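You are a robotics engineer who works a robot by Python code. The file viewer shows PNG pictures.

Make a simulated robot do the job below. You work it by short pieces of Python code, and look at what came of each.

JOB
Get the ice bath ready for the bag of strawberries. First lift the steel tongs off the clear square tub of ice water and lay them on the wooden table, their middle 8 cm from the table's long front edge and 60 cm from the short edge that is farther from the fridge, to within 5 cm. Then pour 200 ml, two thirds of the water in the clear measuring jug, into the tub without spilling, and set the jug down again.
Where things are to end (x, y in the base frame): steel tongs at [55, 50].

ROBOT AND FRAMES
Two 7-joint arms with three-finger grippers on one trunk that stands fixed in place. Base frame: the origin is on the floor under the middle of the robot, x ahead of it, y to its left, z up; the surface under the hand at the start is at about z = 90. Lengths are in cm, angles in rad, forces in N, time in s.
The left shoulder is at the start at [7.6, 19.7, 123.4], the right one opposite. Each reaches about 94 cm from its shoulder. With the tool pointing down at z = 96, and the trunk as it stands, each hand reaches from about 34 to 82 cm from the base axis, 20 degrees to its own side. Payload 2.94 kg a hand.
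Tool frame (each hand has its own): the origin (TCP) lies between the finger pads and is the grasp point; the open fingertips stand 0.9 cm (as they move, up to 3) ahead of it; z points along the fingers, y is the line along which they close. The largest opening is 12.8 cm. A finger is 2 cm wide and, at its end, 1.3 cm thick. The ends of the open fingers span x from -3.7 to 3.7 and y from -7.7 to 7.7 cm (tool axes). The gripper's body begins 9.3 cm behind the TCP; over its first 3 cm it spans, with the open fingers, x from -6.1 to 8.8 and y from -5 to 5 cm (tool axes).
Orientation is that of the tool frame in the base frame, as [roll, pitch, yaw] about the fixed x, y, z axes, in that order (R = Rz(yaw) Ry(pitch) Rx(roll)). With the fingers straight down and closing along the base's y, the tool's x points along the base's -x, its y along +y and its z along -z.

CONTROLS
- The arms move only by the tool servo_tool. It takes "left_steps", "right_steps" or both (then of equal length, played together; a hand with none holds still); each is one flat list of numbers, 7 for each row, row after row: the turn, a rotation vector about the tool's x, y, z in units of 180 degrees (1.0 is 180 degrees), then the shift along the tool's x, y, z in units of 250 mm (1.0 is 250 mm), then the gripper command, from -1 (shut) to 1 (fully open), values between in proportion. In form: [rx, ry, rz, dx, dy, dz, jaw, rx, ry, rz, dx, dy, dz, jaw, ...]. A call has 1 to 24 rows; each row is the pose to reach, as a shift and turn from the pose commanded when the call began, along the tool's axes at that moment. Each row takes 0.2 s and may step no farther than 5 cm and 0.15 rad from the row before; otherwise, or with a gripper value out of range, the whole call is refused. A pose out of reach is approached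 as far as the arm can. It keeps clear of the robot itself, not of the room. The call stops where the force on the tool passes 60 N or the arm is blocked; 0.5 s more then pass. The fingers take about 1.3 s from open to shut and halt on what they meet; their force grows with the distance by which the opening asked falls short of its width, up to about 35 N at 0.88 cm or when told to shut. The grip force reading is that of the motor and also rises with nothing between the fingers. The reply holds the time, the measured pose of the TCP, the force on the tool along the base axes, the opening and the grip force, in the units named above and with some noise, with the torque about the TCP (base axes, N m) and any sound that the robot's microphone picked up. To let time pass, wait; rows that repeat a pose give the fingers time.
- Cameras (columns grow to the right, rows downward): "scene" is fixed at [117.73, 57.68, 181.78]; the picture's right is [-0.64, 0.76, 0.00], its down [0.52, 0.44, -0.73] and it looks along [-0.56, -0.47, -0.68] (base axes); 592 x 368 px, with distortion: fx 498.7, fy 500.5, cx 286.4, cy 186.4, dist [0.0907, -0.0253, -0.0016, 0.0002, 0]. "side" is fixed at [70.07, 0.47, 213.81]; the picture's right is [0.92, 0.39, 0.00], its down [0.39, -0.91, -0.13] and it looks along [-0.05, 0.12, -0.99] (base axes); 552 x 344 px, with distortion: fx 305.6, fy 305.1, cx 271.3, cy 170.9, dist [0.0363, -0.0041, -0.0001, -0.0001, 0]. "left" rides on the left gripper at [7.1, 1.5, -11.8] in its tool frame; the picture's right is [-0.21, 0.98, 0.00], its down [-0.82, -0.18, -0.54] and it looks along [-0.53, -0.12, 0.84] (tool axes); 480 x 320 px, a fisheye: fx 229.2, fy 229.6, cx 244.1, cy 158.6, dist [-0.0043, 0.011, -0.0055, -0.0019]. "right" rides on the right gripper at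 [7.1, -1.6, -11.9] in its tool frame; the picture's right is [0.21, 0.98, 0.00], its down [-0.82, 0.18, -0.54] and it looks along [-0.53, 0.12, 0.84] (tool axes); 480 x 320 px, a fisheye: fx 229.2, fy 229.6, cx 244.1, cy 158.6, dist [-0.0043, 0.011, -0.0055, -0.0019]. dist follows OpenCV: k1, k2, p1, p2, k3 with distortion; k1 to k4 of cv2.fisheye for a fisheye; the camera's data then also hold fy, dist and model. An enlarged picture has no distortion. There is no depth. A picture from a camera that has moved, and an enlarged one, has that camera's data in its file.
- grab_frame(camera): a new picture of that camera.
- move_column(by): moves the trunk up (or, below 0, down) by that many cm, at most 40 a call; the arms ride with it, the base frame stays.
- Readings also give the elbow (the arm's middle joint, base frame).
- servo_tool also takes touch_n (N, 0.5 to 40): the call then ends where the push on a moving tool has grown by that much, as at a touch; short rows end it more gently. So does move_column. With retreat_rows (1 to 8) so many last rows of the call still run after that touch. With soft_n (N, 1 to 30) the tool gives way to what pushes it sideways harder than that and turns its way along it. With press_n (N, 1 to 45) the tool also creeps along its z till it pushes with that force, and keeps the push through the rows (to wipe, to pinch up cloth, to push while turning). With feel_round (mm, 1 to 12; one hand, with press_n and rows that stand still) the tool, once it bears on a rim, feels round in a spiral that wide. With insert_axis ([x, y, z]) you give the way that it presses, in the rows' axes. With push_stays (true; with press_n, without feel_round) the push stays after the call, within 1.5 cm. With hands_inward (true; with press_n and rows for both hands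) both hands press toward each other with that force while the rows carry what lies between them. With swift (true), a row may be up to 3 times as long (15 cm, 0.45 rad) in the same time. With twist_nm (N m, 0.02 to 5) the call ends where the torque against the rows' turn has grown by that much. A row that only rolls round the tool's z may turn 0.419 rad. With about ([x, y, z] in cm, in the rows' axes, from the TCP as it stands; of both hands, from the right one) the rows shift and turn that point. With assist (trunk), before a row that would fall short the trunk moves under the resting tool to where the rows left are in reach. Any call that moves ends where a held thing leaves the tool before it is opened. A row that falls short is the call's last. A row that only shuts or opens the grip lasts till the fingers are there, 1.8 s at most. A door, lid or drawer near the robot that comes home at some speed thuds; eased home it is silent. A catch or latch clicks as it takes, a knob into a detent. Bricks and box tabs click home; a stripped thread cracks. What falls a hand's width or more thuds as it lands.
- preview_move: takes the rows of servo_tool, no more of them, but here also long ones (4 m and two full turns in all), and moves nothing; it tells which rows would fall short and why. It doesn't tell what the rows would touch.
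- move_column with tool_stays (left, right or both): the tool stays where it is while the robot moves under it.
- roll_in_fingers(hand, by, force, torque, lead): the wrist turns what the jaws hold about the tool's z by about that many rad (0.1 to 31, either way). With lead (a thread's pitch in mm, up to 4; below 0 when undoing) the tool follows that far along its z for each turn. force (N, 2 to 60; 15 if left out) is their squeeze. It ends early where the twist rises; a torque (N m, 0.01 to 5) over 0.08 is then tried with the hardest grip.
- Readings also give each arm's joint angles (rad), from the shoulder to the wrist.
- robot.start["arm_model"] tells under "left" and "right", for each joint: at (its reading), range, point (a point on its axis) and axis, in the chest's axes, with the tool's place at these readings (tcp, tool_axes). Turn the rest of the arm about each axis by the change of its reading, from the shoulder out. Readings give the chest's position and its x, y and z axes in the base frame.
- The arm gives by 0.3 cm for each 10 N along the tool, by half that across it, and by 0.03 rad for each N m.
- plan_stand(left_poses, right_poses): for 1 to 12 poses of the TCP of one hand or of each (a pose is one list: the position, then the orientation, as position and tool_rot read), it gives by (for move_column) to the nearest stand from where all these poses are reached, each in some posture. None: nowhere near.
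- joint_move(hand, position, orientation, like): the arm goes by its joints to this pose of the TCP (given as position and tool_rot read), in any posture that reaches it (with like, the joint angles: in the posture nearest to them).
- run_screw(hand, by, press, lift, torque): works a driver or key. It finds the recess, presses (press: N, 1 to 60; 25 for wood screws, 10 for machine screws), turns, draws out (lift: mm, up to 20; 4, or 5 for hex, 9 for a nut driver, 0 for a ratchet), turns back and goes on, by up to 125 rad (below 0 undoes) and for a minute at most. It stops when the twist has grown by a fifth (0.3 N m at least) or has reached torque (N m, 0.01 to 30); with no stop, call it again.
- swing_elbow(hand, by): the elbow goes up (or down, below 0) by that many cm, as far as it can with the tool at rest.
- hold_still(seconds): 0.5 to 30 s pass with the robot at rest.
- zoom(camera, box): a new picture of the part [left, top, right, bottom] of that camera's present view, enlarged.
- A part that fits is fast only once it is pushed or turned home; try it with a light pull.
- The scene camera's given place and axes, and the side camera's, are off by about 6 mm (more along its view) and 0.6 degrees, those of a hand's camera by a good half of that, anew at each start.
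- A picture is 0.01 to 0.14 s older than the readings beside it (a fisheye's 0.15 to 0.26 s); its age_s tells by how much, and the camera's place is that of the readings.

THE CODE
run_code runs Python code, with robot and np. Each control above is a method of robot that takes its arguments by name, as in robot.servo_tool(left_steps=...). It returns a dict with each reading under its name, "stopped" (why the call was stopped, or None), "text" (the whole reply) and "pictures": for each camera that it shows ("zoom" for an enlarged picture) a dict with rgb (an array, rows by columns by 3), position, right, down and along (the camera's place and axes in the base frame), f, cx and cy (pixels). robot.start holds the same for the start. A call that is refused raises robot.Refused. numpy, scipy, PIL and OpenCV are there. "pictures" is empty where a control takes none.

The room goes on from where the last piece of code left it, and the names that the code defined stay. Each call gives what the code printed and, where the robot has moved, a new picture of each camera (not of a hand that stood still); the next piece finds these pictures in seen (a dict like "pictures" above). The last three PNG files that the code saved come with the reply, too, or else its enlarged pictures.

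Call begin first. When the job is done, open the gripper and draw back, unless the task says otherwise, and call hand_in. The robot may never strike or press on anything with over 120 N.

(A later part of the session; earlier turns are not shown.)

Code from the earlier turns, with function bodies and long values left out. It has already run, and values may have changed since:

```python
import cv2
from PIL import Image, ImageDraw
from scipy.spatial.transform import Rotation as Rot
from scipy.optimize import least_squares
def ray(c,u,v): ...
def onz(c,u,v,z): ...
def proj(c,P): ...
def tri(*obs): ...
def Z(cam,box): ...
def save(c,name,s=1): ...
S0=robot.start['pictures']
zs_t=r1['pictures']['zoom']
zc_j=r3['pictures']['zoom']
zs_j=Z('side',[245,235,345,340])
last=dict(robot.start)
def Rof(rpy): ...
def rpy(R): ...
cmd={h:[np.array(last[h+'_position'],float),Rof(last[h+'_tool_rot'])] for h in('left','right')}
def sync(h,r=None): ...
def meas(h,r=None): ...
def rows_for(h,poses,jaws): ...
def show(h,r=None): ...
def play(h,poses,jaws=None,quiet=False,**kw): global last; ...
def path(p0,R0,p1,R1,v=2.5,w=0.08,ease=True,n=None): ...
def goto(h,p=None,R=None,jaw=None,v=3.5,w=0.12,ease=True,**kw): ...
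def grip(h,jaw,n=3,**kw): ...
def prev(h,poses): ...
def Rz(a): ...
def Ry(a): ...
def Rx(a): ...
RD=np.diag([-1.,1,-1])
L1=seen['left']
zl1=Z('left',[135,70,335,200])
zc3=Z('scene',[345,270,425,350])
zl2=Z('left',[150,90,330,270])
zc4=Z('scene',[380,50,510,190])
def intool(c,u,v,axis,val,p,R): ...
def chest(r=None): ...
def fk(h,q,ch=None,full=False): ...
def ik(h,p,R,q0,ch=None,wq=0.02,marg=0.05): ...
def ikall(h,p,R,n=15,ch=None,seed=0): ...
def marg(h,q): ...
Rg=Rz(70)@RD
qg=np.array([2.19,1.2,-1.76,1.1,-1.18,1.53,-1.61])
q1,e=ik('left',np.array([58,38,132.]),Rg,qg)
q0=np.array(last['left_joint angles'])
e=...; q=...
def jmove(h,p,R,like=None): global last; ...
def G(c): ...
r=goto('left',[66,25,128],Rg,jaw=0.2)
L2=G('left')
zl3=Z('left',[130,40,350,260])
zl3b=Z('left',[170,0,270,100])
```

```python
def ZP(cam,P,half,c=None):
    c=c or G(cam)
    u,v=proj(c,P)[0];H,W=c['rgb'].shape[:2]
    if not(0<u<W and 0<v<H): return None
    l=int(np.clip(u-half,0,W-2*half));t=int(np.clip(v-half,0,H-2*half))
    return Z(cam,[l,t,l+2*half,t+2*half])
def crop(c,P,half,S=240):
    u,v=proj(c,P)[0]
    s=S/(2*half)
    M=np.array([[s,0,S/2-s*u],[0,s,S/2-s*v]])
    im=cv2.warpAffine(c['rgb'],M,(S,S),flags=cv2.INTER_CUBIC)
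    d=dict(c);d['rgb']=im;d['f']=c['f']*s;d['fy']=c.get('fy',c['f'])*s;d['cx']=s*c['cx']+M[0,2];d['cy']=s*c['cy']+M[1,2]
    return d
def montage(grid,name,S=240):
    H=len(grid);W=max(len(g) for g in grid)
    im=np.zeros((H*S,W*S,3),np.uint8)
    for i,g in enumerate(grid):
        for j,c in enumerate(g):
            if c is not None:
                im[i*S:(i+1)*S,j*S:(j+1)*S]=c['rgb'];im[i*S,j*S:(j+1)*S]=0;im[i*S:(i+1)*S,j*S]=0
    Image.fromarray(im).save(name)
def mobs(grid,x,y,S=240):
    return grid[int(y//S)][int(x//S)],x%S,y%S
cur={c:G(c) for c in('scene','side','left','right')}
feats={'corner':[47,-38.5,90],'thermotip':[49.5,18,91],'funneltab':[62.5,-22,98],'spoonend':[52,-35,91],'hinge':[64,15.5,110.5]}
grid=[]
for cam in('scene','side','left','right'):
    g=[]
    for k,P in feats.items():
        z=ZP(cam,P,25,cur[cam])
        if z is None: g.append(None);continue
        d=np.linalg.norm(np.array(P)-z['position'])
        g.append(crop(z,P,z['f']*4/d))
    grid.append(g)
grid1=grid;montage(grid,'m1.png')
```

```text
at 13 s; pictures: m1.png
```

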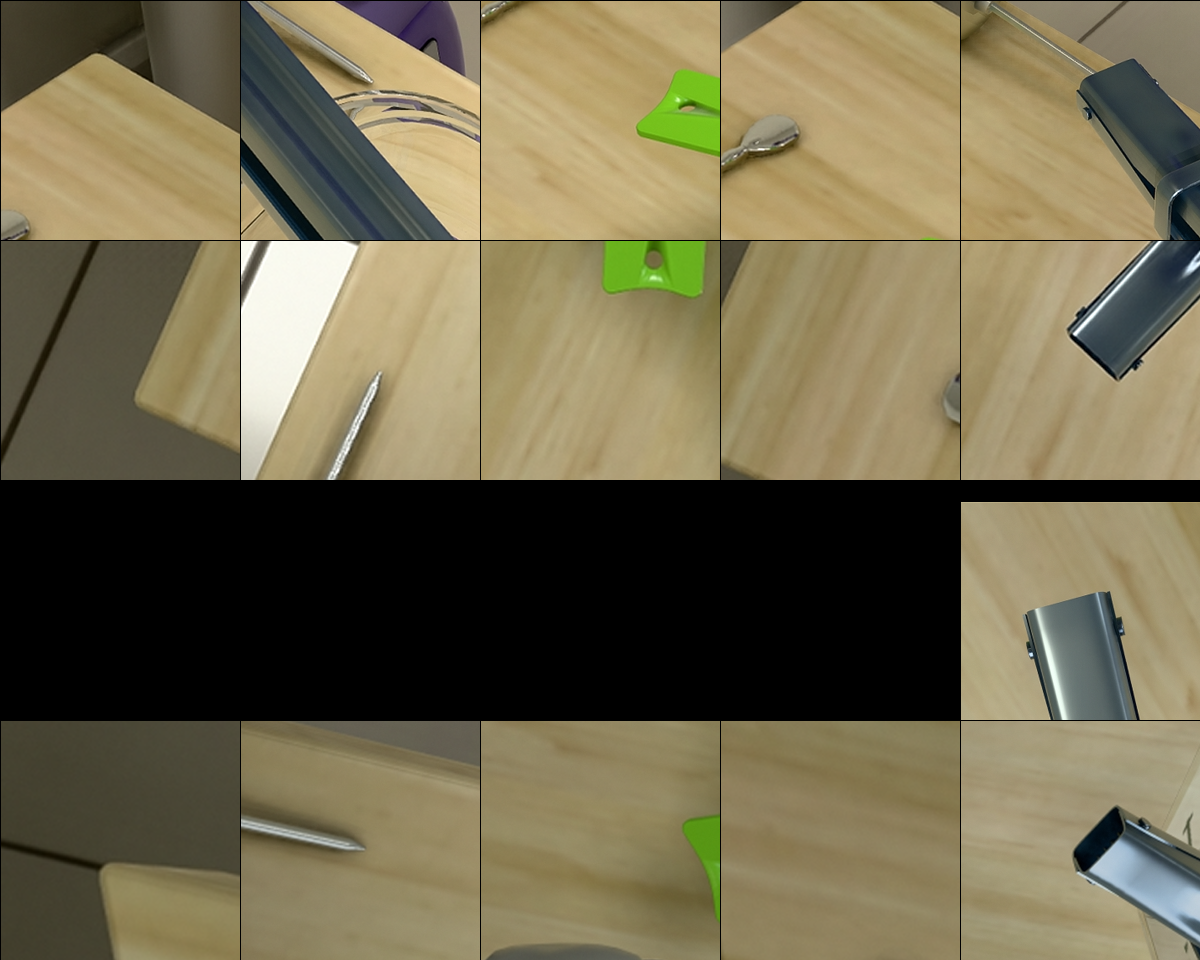

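```python
OBS=[]
def ob(name,cam,c,u,v,s=1): OBS.append((name,cam,{k:x for k,x in c.items() if k!='rgb'},u/s,v/s))
def om(name,cam,grid,x,y): ob(name,cam,*mobs(grid,x,y))
om('corner','scene',grid1,96,54);om('corner','side',grid1,137,403);om('corner','right',grid1,102,868)
om('thermo','scene',grid1,373,82);om('thermo','side',grid1,381,372);om('thermo','right',grid1,365,850);ob('thermo','left',zl1,153,44,2)
om('tabA','scene',grid1,676,71);om('tabA','side',grid1,605,291);om('tabA','right',grid1,684,823)
om('tabB','scene',grid1,638,127);om('tabB','side',grid1,701,296)
om('pinP','scene',grid1,1085,115);om('pinP','side',grid1,1140,366);om('pinP','left',grid1,1027,651);om('pinP','right',grid1,1090,883)
om('pinM','side',grid1,1080,311);om('pinM','left',grid1,1123,626);om('pinM','right',grid1,1145,822);ob('pinM','left',zl1,108,447,2)
ob('tip','left',zl1,825,572,2);ob('tip','left',zl3,548,688,2);ob('tip','scene',zc3,583,430,1.5)
ob('slider','left',zl1,910,653,2);ob('slider','left',zl3,378,694,2);ob('slider','side',zs_t,449,153)
ob('button','left',zl3,355,764,2);ob('button','side',zs_t,505,134)
ob('th1','left',zl2,285,136,1.5);ob('th1','scene',zc4,357,385,1.5)
ob('th2','left',zl2,306,198,1.5);ob('th2','scene',zc4,328,407,1.5)
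CAMS=['scene','side','left','right'];ERR={c:np.zeros(6) for c in CAMS}
def fix(c,cam,e=None):
    e=ERR[cam] if e is None else e
    M=np.array([c['right'],c['down'],c['along']],float).T
    d=dict(c);d['position']=np.array(c['position'])+M@e[:3]
    M2=M@Rot.from_rotvec(np.radians(e[3:])).as_matrix()
    d['right'],d['down'],d['along']=M2.T;return d
TP={}  # name -> (p,R, key) for points riding on a tool
ZPRI={}
def BA():
    global PT
    names=sorted({o[0] for o in OBS if o[0] not in TP}|{TP[o[0]][2] for o in OBS if o[0] in TP})
    x0=[]
    for n in names:
        os_=[(o[2],o[3],o[4]) for o in OBS if o[0]==n]
        x0+=list(tri(*os_)[0]) if len(os_)>1 else [0,0,0]
    def res(x):
        E={c:x[6*i:6*i+6] for i,c in enumerate(CAMS)};P={n:x[24+3*i:27+3*i] for i,n in enumerate(names)};out=[]
        for n,cam,c,u,v in OBS:
            X=P[n] if n not in TP else TP[n][0]+TP[n][1]@P[TP[n][2]]
            o,d=ray(fix(c,cam,E[cam]),u,v);w=X-o
            out+=list((w-d*(w@d))/(0.1 if cam in('scene','side') else 0.13))
        for c in CAMS:
            s=np.array([.4,.4,.7,.4,.4,.4]) if c in('scene','side') else np.array([.25,.25,.35,.25,.25,.25])
            out+=list(E[c]/s)
        for n,(z,s) in ZPRI.items(): out.append((P[n][2]-z)/s)
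        return np.array(out)
    s=least_squares(res,np.r_[np.zeros(24),x0],loss='soft_l1',f_scale=2)
    for i,c in enumerate(CAMS): ERR[c]=s.x[6*i:6*i+6];print(c,ERR[c])
    PT={n:s.x[24+3*i:27+3*i] for i,n in enumerate(names)}
    for n in names: print(n,PT[n])
    r=res(s.x)[:3*len(OBS)].reshape(-1,3);print([(o[0],o[1],round(np.linalg.norm(x),1)) for o,x in zip(OBS,r) if np.linalg.norm(x)>1.3])
BA()
pA=meas('left')
zcA=Z('scene',[290,60,410,200]);save(zcA,'zcA.png',1.5)
zsA=Z('side',[255,70,345,150]);save(zsA,'zsA.png',1.5)
```

```text
scene [-0.71  0.36  0.45 -0.83 -0.07  0.23]
side [ 0.   -0.05 -0.08 -0.04 -0.   -0.06]
left [ 0.35  0.38 -0.03 -0.14  0.14 -0.05]
right [-0.23  0.04  0.19 -0.12 -0.24 -0.13]
button [101.43  58.98  92.54]
corner [ 48.01 -39.64  89.7 ]
pinM [ 63.32  17.07 110.07]
pinP [ 65.9   16.13 110.18]
slider [95.86 54.37 91.23]
tabA [ 61.84 -20.08  97.99]
tabB [ 64.66 -18.92  98.22]
th1 [ 57.37  33.67 131.17]
th2 [ 58.99  33.47 130.91]
thermo [50.21 17.96 90.31]
tip [ 74.93  44.51 110.81]
[('tip', 'left', np.float64(1.7))]
at 13 s; pictures: zcA.png, zsA.png
```

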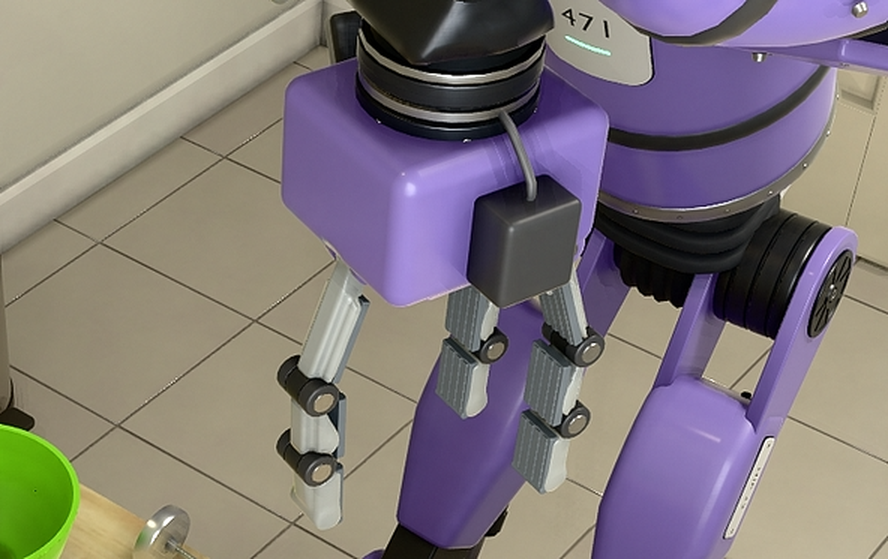

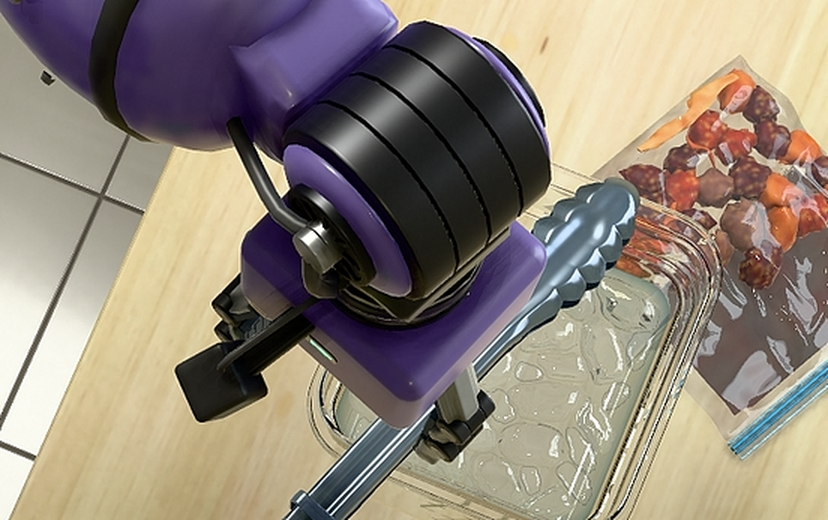

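```python
Rg=Rz(69.7)@RD
r=goto('left',[70.1,31.5,122],Rg,jaw=-0.1)
r=goto('left',[70.1,31.5,116],Rg,v=2)
zl=Z('left',[150,10,330,230]);save(zl,'zl.png',1.5)
zc=Z('scene',[290,170,440,340]);save(zc,'zc.png',1.5)
zlB,zcB,pB=zl,zc,meas('left')
```

```text
t 14.8 left p [70.11, 31.62, 121.96] rot [3.14, -0.003, -1.921] F [0.8, 0.0, -0.1] T [0.01, 0.01, 0.0] w 5.73 gf 0.1 stop None
t 16.2 left p [70.08, 31.68, 116.06] rot [-3.141, -0.001, -1.921] F [0.3, -0.4, -0.3] T [-0.01, 0.02, -0.02] w 5.73 gf 0.0 stop None
at 16 s; pictures: scene, left, side, zl.png, zc.png
```

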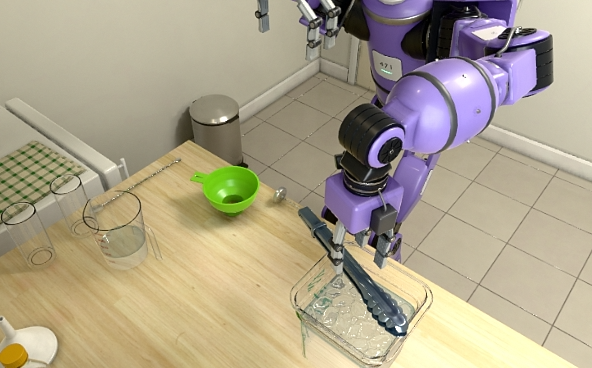

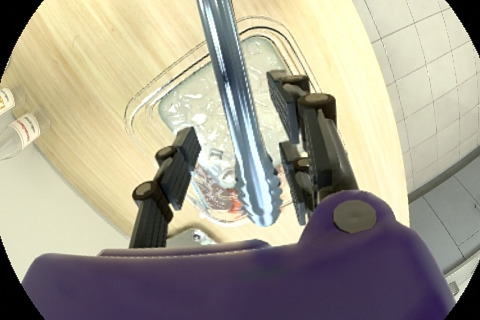

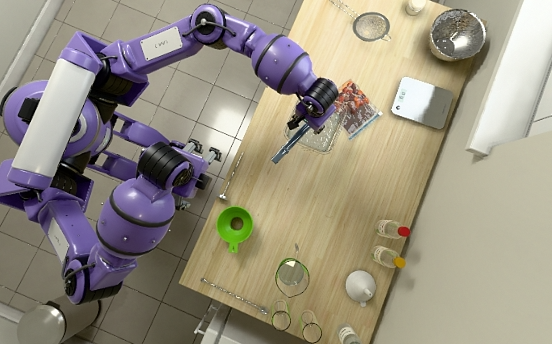

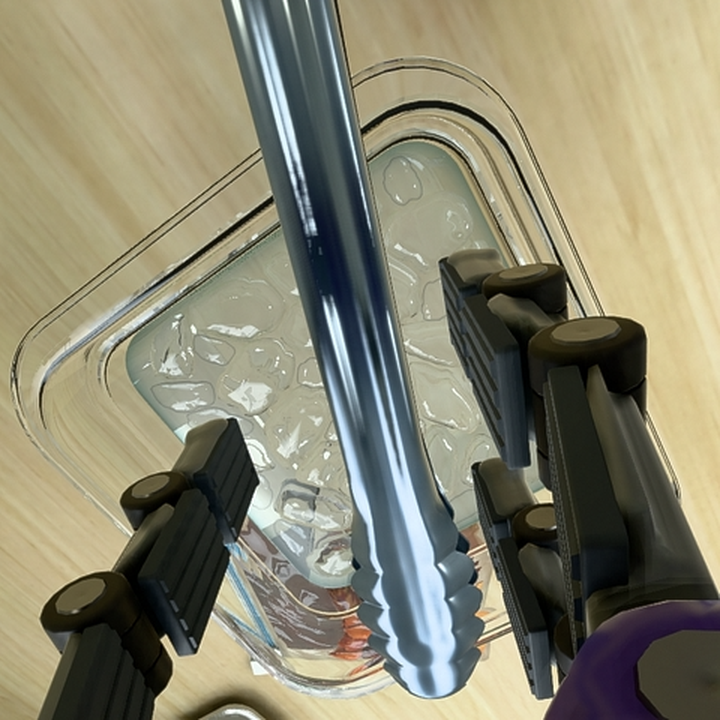

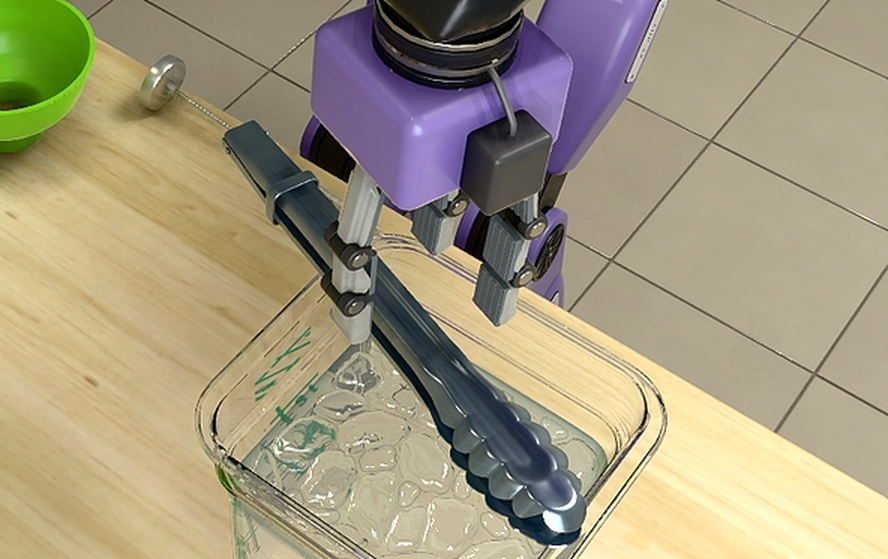

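```python
p,R=meas('left');c=fix(zlB,'left')
for pts in [[(222,0),(337,0)],[(292,262),(386,245)],[(335,420),(417,400)],[(432,697)]]:
    print([intool(c,u/1.5,v/1.5,2,p[2]-110.5,p,R) for u,v in pts])
print('thumb',[intool(c,u/1.5,v/1.5,2,2.9,p,R) for u,v in[(236,418),(260,480)]])
print('fing',[intool(c,u/1.5,v/1.5,2,2.9,p,R) for u,v in[(441,258),(449,330),(473,463),(480,520)]])
print('rim',[onz(c,u/1.5,v/1.5,109) for u,v in[(150,238),(560,200),(545,235),(180,270)]])
print(tri((c,432/1.5,697/1.5),(fix(zl1,'left'),825/2,572/2),(fix(zl3,'left'),548/2,688/2)))
```

```text
[array([ 9.33, -1.15,  5.56]), array([8.79, 1.31, 5.56])]
[array([ 3.75, -1.2 ,  5.56]), array([3.63, 1.34, 5.56])]
[array([-0.96, -1.22,  5.56]), array([-0.85,  1.36,  5.56])]
[array([-14.08,  -0.38,   5.56])]
thumb [array([ 0.82, -3.28,  2.9 ]), array([-1.1 , -3.25,  2.9 ])]
fing [array([3.58, 2.54, 2.9 ]), array([1.92, 2.47, 2.9 ]), array([-1.83,  2.57,  2.9 ]), array([-3.73,  2.52,  2.9 ])]
rim [array([ 73.26,  25.22, 109.  ]), array([ 63.03,  30.54, 109.  ]), array([ 63.75,  31.15, 109.  ]), array([ 73.13,  26.33, 109.  ])]
(array([ 75.22,  44.72, 110.45]), [0.08, 0.12, 0.06])
at 16 s; pictures: none, as the robot has not moved
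```

```python
def J(w): return float(np.clip(w/6.4-1,-1,1))
r=goto('left',[69.75,31.65,115.5],Rg,jaw=J(4.2),v=1)
r=goto('left',[69.75,31.65,112.2],Rg,v=0.5,ease=False,touch_n=3)
zl=Z('left',[150,10,330,230]);save(zl,'zl.png',1.5)
zc=Z('scene',[300,220,400,320]);save(zc,'zc.png',1.5)
```

```text
t 17.0 left p [69.62, 31.76, 115.44] rot [-3.141, -0.001, -1.921] F [0.2, -0.3, 0.1] T [-0.04, 0.0, -0.04] w 4.22 gf 0.0 stop None
t 18.8 left p [69.69, 31.7, 112.03] rot [-3.141, -0.001, -1.921] F [-0.3, -0.5, 0.7] T [-0.02, -0.01, -0.01] w 4.22 gf 0.1 stop None
at 19 s; pictures: scene, left, side, zl.png, zc.png
```

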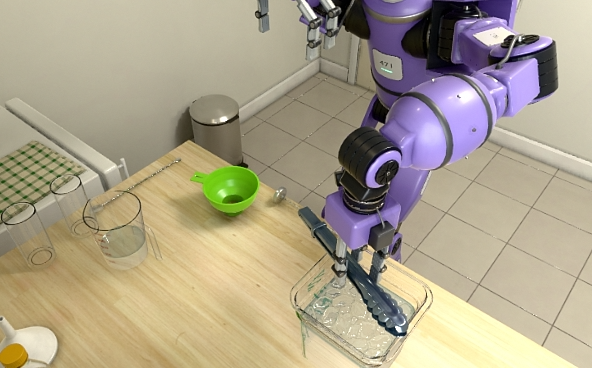

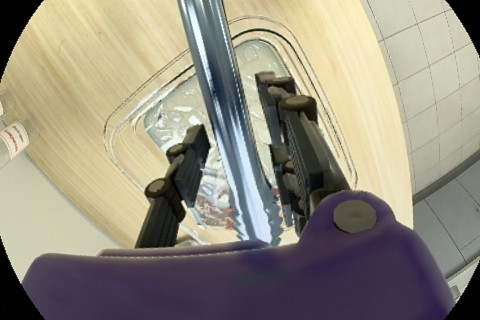

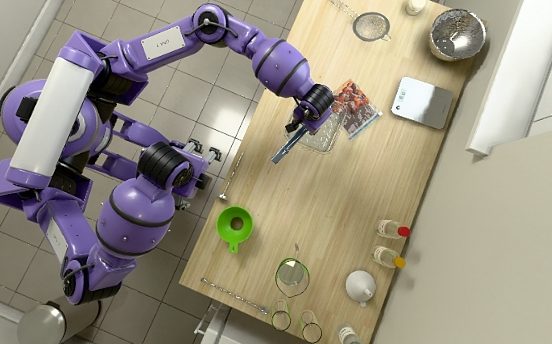

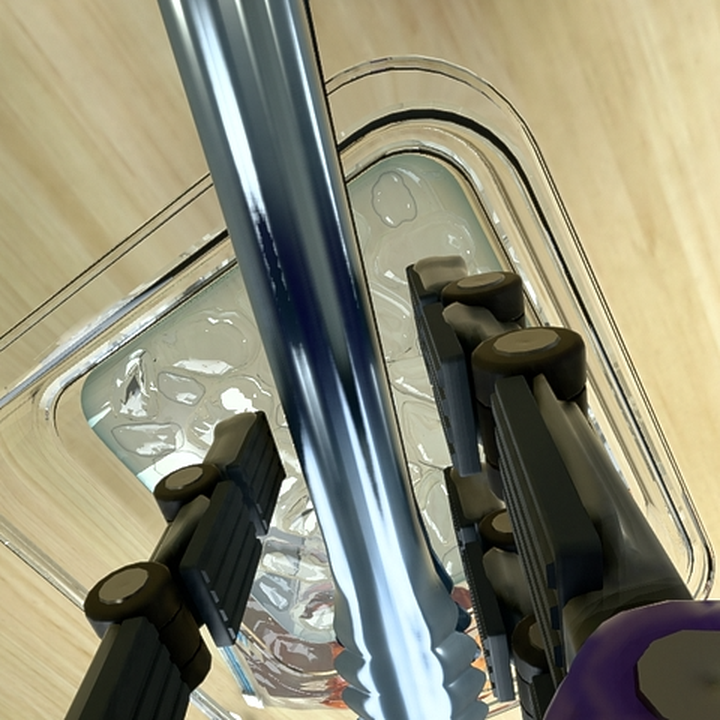

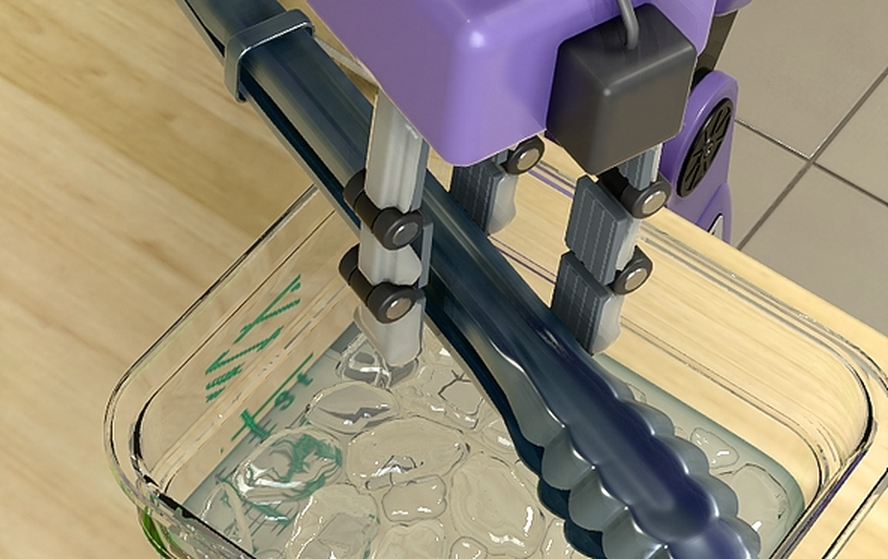

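```python
r=play('left',[tuple(cmd['left'])]*7,[J(w) for w in(3.6,3.1,2.7,2.3,1.9,1.6,1.6)])
pGrasp=meas('left')
r=goto('left',[69.75,31.65,113.7],Rg,v=0.5)
zl=Z('left',[150,10,330,230]);save(zl,'zl.png',1.5)
zc=Z('scene',[290,190,440,350]);save(zc,'zc.png',1.5)
```

```text
t 22.0 left p [69.68, 31.68, 112.04] rot [-3.14, 0.0, -1.923] F [0.4, -0.2, -0.5] T [-0.03, 0.0, 0.03] w 2.69 gf 34.0 stop None
t 23.4 left p [69.78, 31.72, 113.67] rot [-3.14, 0.001, -1.923] F [-0.2, -0.3, -1.5] T [0.03, -0.04, 0.0] w 2.69 gf 34.2 stop None
at 23 s; pictures: scene, left, side, zl.png, zc.png
```

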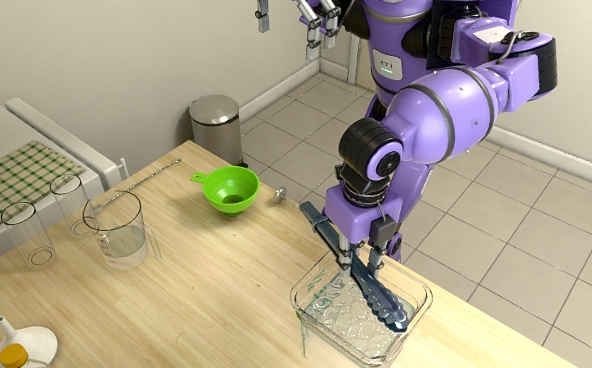

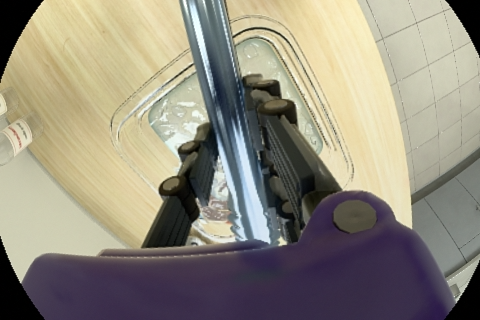

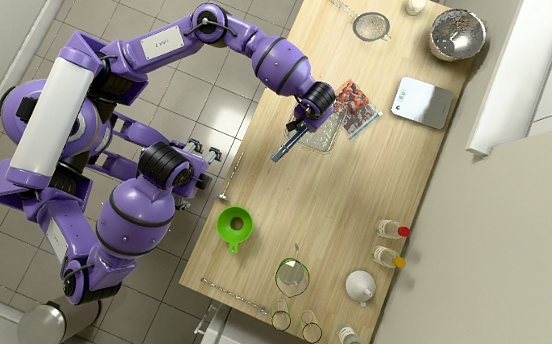

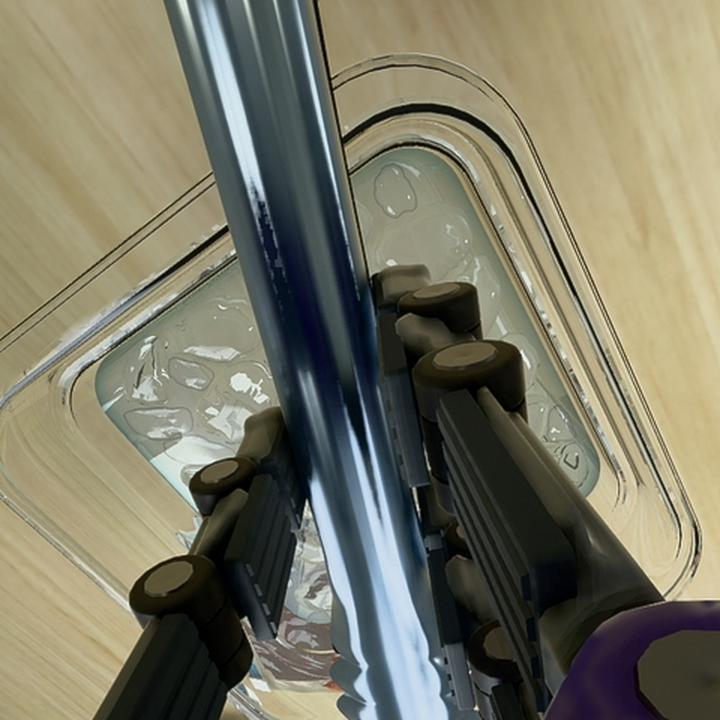

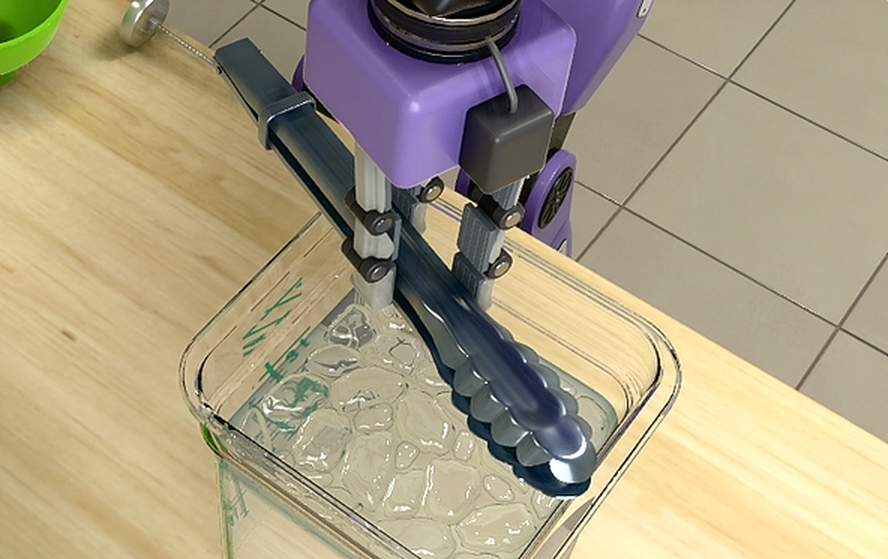

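```python
R90=Rz(90)@RD
r=goto('left',[69.75,31.65,119],Rg,v=2)
r=goto('left',[55.2,51.6,119],R90,v=2.5)
r=goto('left',[55.2,51.6,106],R90,v=2.5)
print(r['left_joint angles'],r['left_elbow'])
zs=Z('side',[235,20,375,160]);save(zs,'zs.png',1.5)
```

```text
t 24.5 left p [69.79, 31.54, 119.02] rot [-3.14, 0.001, -1.923] F [-0.2, 0.6, -2.5] T [-0.02, -0.06, -0.02] w 2.69 gf 33.9 stop None
t 27.8 left p [55.32, 51.68, 119.05] rot [3.14, -0.002, -1.57] F [-0.2, -0.7, -2.0] T [0.0, -0.01, 0.01] w 2.69 gf 34.3 stop None
t 29.9 left p [55.15, 51.59, 105.83] rot [3.14, -0.002, -1.571] F [0.0, -0.2, -1.7] T [0.04, 0.0, 0.0] w 2.69 gf 34.1 stop None
[2.155, 1.712, -1.925, 1.443, -1.239, 1.37, -1.48] [21.84, 51.38, 135.44]
at 30 s; pictures: scene, left, side, zs.png
```

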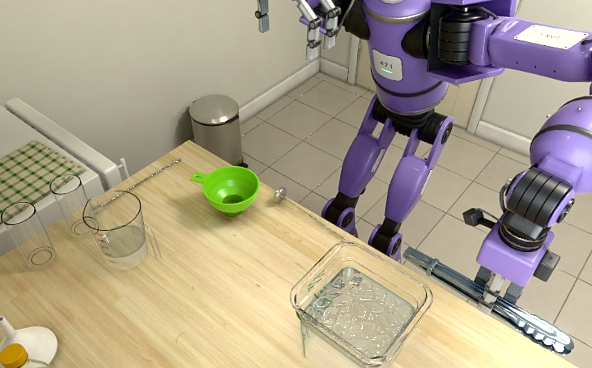

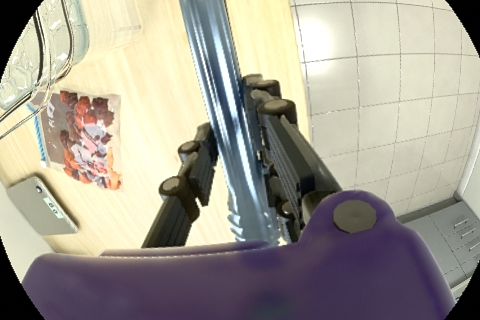

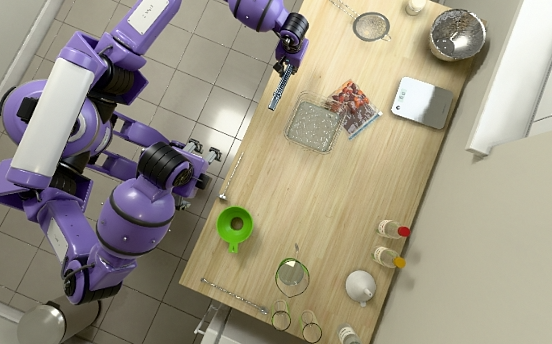

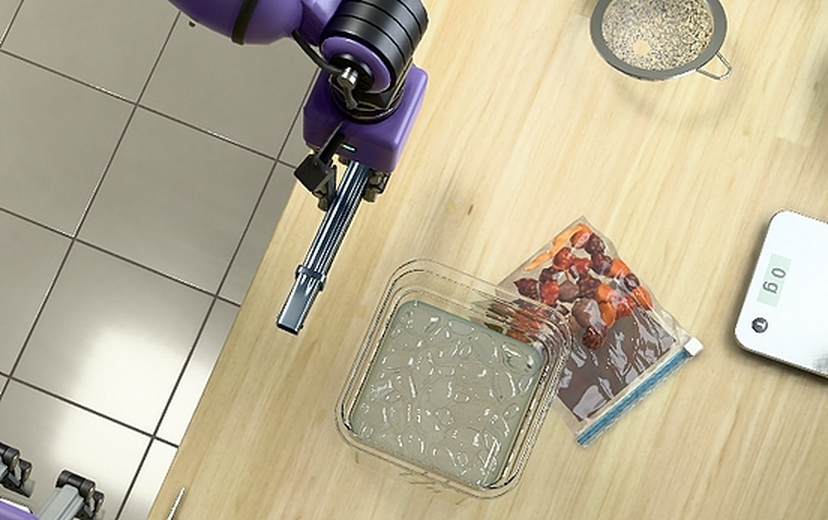

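```python
r=goto('left',[55.2,51.6,95.2],R90,v=2)
r=goto('left',[55.2,51.6,92.0],R90,v=0.2,ease=False,touch_n=3.5)
zl=Z('left',[150,10,330,230]);save(zl,'zl.png',1.5)
zc=Z('scene',[400,260,592,368]);save(zc,'zc.png',1.5)
```

```text
t 32.2 left p [55.22, 51.45, 95.16] rot [3.14, -0.002, -1.571] F [-0.4, 0.2, -0.9] T [0.05, 0.0, 0.0] w 2.69 gf 34.0 stop None
t 35.0 left p [55.11, 51.61, 93.44] rot [3.14, -0.004, -1.571] F [-0.9, 0.0, -0.7] T [-0.03, 0.01, 0.0] w 2.69 gf 34.0 stop stopped in row 12 (left hand): the force on the tool changed by as much as was asked; the commanded pose now lies on the row's line, as far along as the tool got
time_s: 35.0
left_position: [55.11, 51.61, 93.44]
left_tool_rot: [3.14, -0.004, -1.571]
left_ft_force: [-0.9, 0.0, -0.7]
left_torque: [-0.03, 0.01, 0.0]
left_grip_width: 2.69
left_gripper_force: 34.0
left_joint angles: [1.991, 1.609, -2.072, 1.426, -1.176, 1.051, -1.504]
left_elbow: [25.32, 51.01, 132.87]
right_position: [48.7, 0.19, 135.63]
right_tool_rot: [3.139, 0.001, 3.139]
right_ft_force: [0.5, -0.3, 0.5]
right_torque: [-0.03, -0.03, -0.04]
right_grip_width: 12.79
right_gripper_force: 0.1
right_joint angles: [2.395, 0.874, -1.07, 1.513, -1.084, 2.011, -1.789]
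right_elbow: [39.68, -28.1, 143.69]
left joints allow a turn about the tool's z of: [1.396, -4.538]
trunk travel left (down, up): [-45.0, 9.7]
chest position: [4.31, -0.16, 124.41]
chest axes: [[0.9115, 0.0, -0.4114], [0.0, 1.0, 0.0], [0.4114, 0.0, 0.9115]]
stopped in row 12 (left hand): the force on the tool changed by as much as was asked; the commanded pose now lies on the row's line, as far along as the tool got
at 35 s; pictures: scene, left, side, zl.png, zc.png
```

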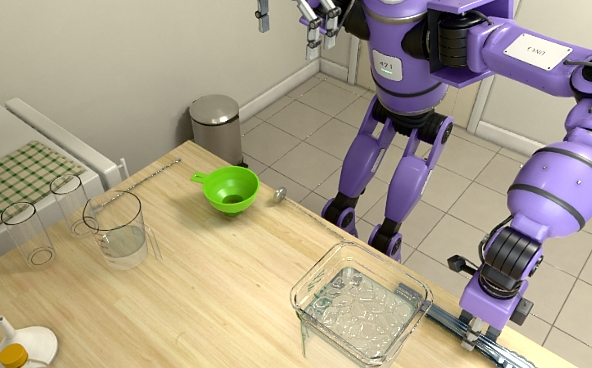

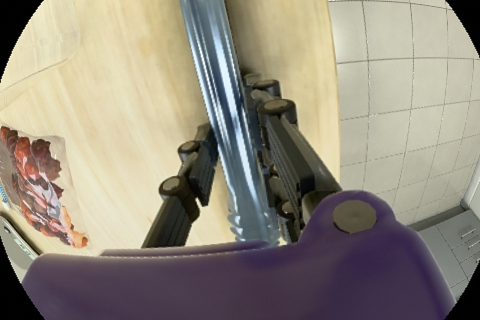

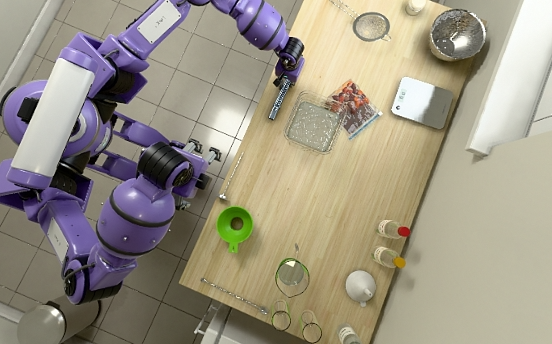

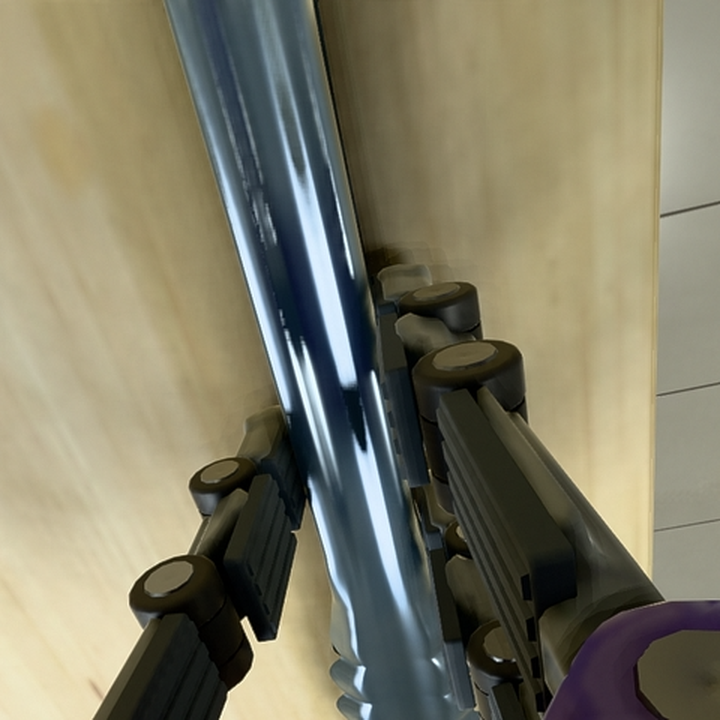

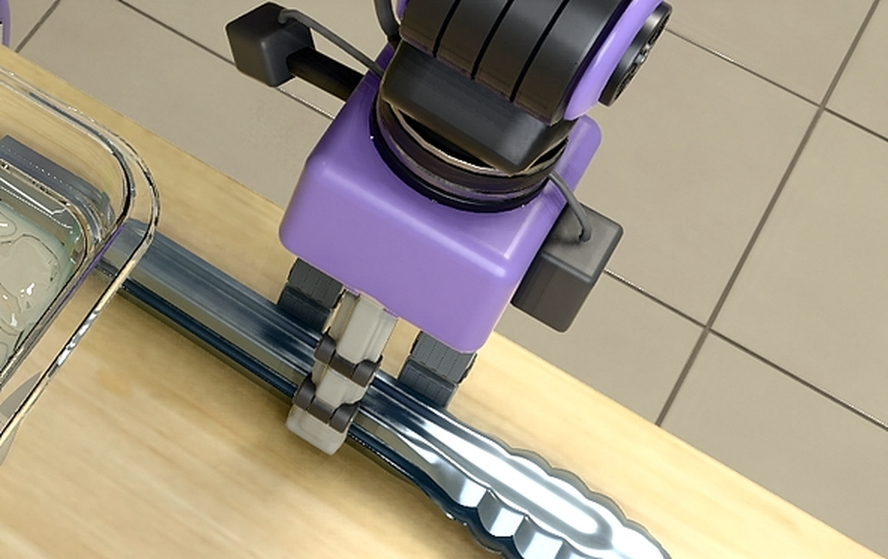

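```python
r=play('left',[tuple(cmd['left'])]*6,[J(w) for w in(2.4,2.8,3.3,4,5,5)])
p=cmd['left'][0].copy()
r=goto('left',[p[0],p[1],100],R90,v=1.5)
r=goto('left',[50,52,124],R90,v=3.5,jaw=1)
zs=Z('side',[235,20,375,160]);save(zs,'zs.png',1.5)
L=G('left');save(L,'L.png',2)
```

```text
t 36.8 left p [55.11, 51.61, 93.44] rot [3.14, -0.004, -1.571] F [-0.3, -0.2, 0.2] T [0.04, 0.01, -0.02] w 4.99 gf 0.0 stop None
t 38.5 left p [55.18, 51.51, 100.08] rot [-3.14, 0.005, -1.57] F [-0.3, 0.0, -0.3] T [-0.01, -0.01, 0.01] w 4.99 gf 0.0 stop None
t 41.1 left p [49.97, 51.92, 123.99] rot [-3.141, 0.0, -1.572] F [0.2, 0.7, -0.3] T [0.01, -0.02, 0.03] w 12.8 gf 0.1 stop None
at 41 s; pictures: scene, left, side, zs.png, L.png
```

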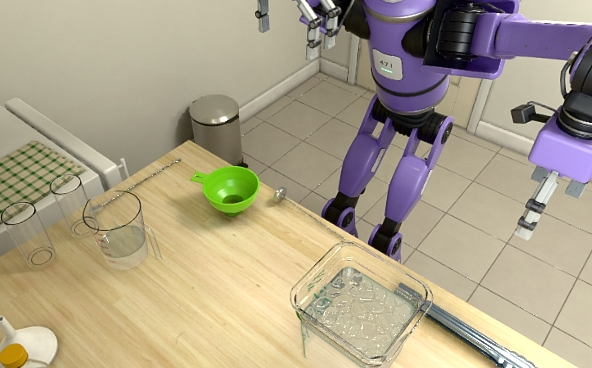

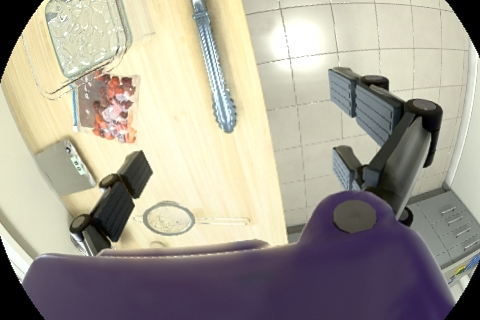

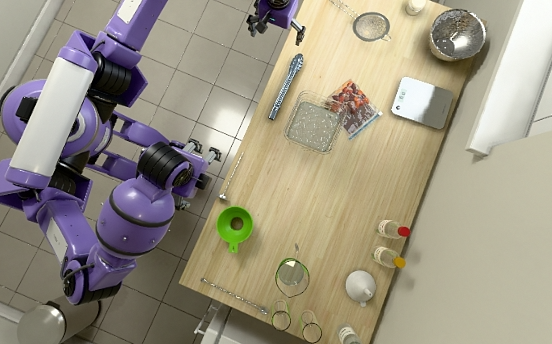

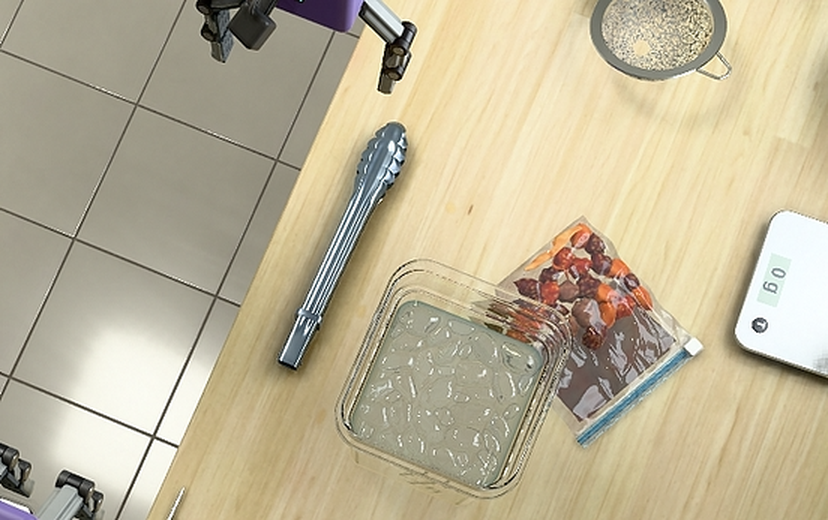

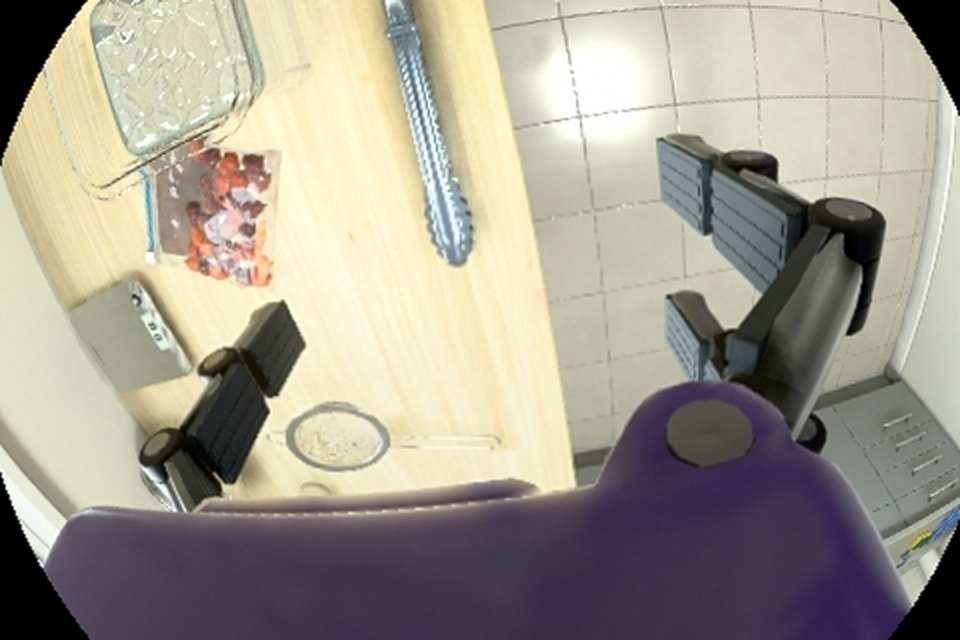

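```python
c=fix(zs,'side');a=onz(c,286/1.5,368/1.5,91.5);b=onz(c,397/1.5,122/1.5,91.5);print(a,b,(a+b)/2)
c=fix(L,'left');print(onz(c,456/2,265/2,91.5),onz(c,515/2,130/2,90),onz(c,560/2,380/2,90))
print('left edge',onz(fix(S0['left'],'left'),471,79,90),onz(fix(S0['left'],'left'),465,160,90),onz(fix(L1,'left'),466,30,90))
zjc=Z('scene',[75,182,170,277]);save(zjc,'zjc.png',2)
zjs=Z('side',[262,238,324,300]);save(zjs,'zjs.png',2)
zjr=Z('right',[115,145,205,235]);save(zjr,'zjr.png',1.5)
```

```text
[55.39 34.35 91.5 ] [55.72 65.71 91.5 ] [55.55 50.03 91.5 ]
[56.09 65.84 91.5 ] [47.05 53.15 90.  ] [47.1  85.82 90.  ]
left edge [ 46.   107.52  90.  ] [ 83.99 116.79  90.  ] [ 53.63 109.81  90.  ]
at 41 s; pictures: zjc.png, zjs.png, zjr.png
```

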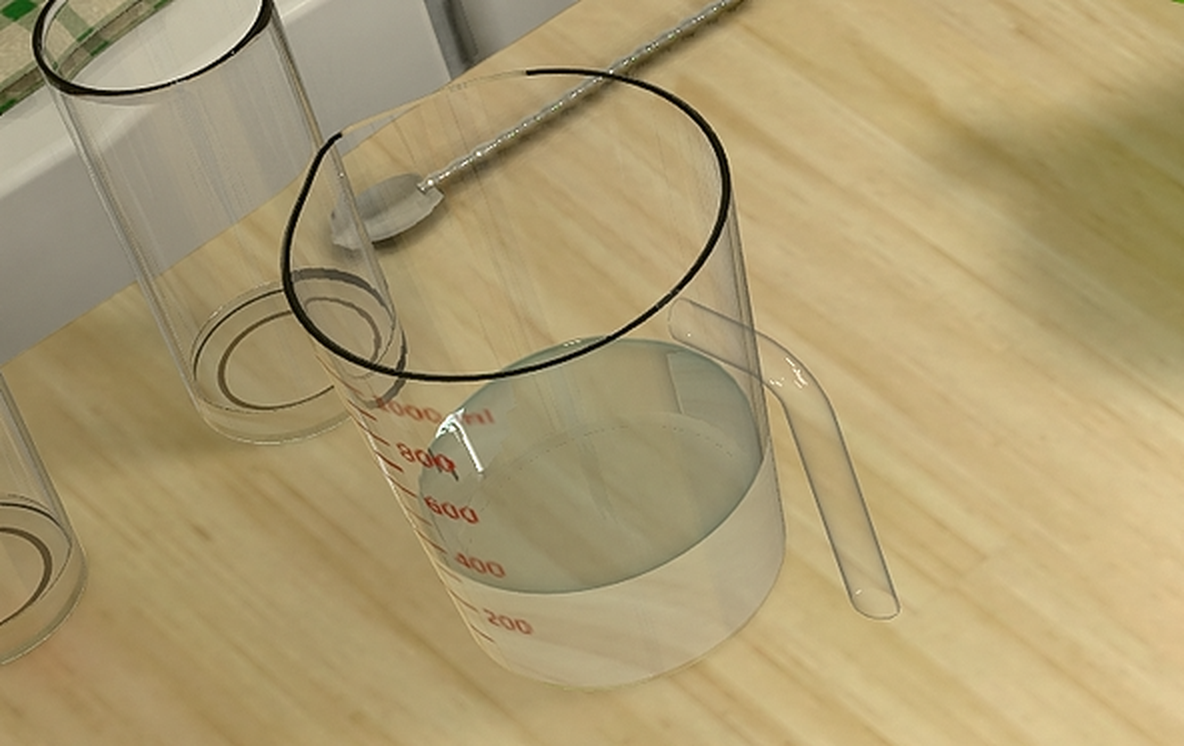

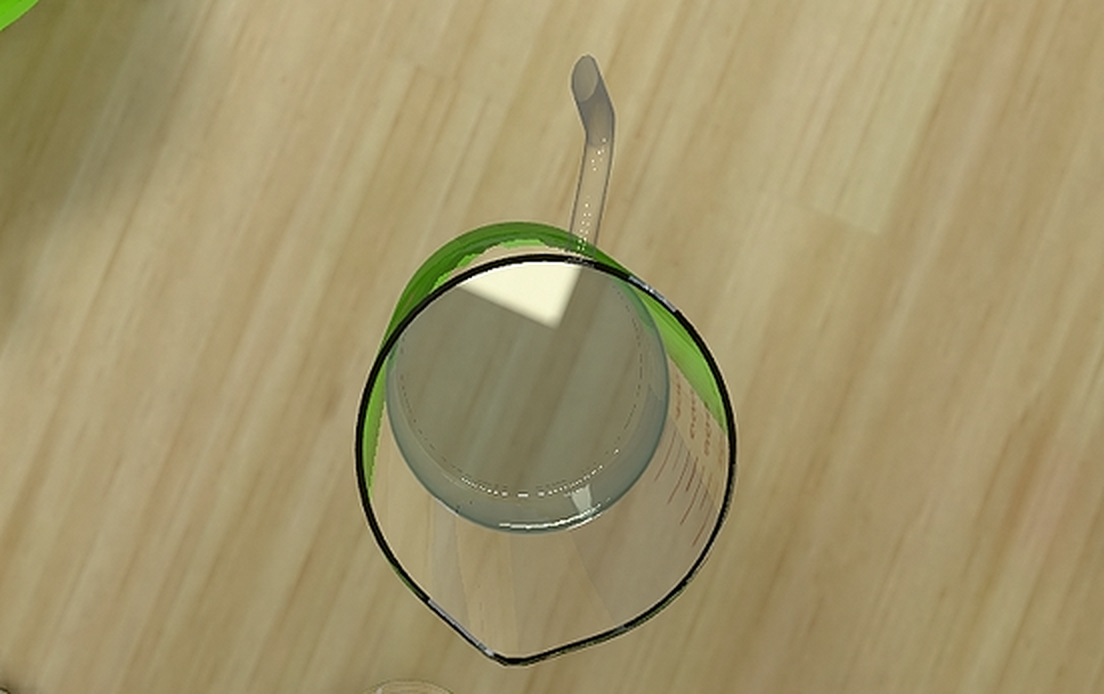

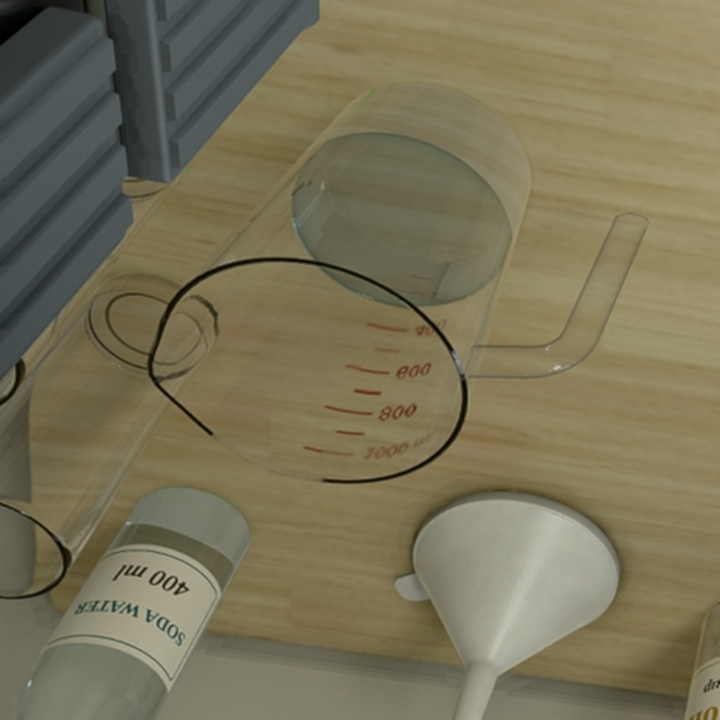

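```python
cc,cs,cr=fix(zjc,'scene'),fix(zjs,'side'),fix(zjr,'right')
def fitcirc(obs,x0,z=None):
    def f(x):
        zz=x[3] if z is None else z
        return [np.linalg.norm(onz(c,u/s,v/s,zz)[:2]-x[:2])-x[2] for c,s,pts in obs for u,v in pts]
    s=least_squares(f,x0);return s.x,np.round(s.fun,2)
print('rim',fitcirc([(cc,2,[(560,71),(660,90),(715,145),(726,200),(690,275),(600,342),(450,378),(360,361),(300,315)]),
 (cs,2,[(560,258),(450,286),(385,352),(360,450),(375,530),(650,290),(715,372),(732,460),(700,560)]),
 (cr,1.5,[(280,259),(360,278),(430,325),(464,395),(440,455),(350,481),(215,271)])],[88,-24,5.7,106]))
print('water',fitcirc([(cc,2,[(530,593),(620,580),(700,540),(750,490),(460,582)]),
 (cs,2,[(388,400),(410,470),(470,520),(540,532),(620,500),(665,420)]),
 (cr,1.5,[(370,132),(440,152),(495,198),(320,145)])],[88,-24,5,94]))
print('base',fitcirc([(cc,2,[(590,688),(680,668),(750,622),(520,672)]),
 (cs,2,[(520,222),(460,238),(575,233)]),
 (cr,1.5,[(410,82),(470,97),(515,135),(370,92)])],[88,-24,5,90]))
print('spout',tri((cc,338/2,135/2),(cs,510/2,662/2),(cr,153/1.5,372/1.5)))
print('h end',tri((cc,878/2,605/2),(cs,585/2,78/2),(cr,630/1.5,221/1.5)))
print('h bend',tri((cc,795/2,378/2),(cs,600/2,140/2),(cr,572/1.5,355/1.5)))
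print('h root',tri((cc,683/2,318/2),(cs,582/2,258/2),(cr,470/1.5,361/1.5)))
c1=fix(zc_j,'scene');c2=fix(zs_j,'side')
print('glass1',tri((c1,153,69),(c2,230,283)),'glass2',tri((c1,22,152),(c2,332,323)))
print('funnel',tri((fix(S0['scene'],'scene'),231,185),(fix(S0['side'],'side'),234,224)))
print('white funnel',onz(c2,492,167,90),tri((c2,524,196),(fix(S0['scene'],'scene'),2,318)))
c=fix(S0['side'],'side');print([onz(c,*p,z) for p,z in[((404,231),108),((399,263),108),((381,227),90),((378,255),90),((343,330),90)]])
```

```text
rim (array([ 85.83, -18.05,   5.69, 105.02]), array([-0.04,  0.03, -0.04,  0.03,  0.01, -0.05, -0.03, -0.02,  0.03,  0.01, -0.05, -0.02, -0.03,  0.03,  0.04, -0.  ,  0.  , -0.01,  0.08, -0.01, -0.03,
       -0.  ,  0.11, -0.05,  0.01]))
water (array([ 85.95, -18.13,   4.74,  95.02]), array([-0.06, -0.13, -0.03,  0.17,  0.22, -0.06,  0.02, -0.04, -0.06,  0.  , -0.04,  0.08, -0.13,  0.01,  0.07]))
base (array([ 85.87, -17.97,   4.52,  90.61]), array([-0.  , -0.03,  0.05, -0.02, -0.01, -0.06,  0.06,  0.05, -0.01, -0.03, -0.01]))
spout (array([ 87.03, -24.16, 105.02]), [0.13, 0.19, 0.12])
h end (array([83.87, -8.1 , 94.71]), [0.05, 0.04, 0.05])
h bend (array([ 83.96,  -8.84, 103.6 ]), [0.05, 0.18, 0.18])
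h root (array([ 84.72, -12.46, 104.02]), [0.07, 0.1, 0.04])
glass1 (array([ 87.59, -32.09, 105.27]), [0.08, 0.08]) glass2 (array([ 98.56, -31.64, 105.22]), [0.13, 0.13])
funnel (array([59.43, -9.94, 97.92]), [0.14, 0.14])
white funnel [113.14 -12.81  90.  ] (array([112.68, -12.79, 102.97]), [0.06, 0.06])
[array([114.15,  11.54, 108.  ]), array([116.14,   0.99, 108.  ]), array([112.82,  11.31,  90.  ]), array([115.47,   0.69,  90.  ]), array([112.8 , -30.47,  90.  ])]
at 41 s; pictures: none, as the robot has not moved
```

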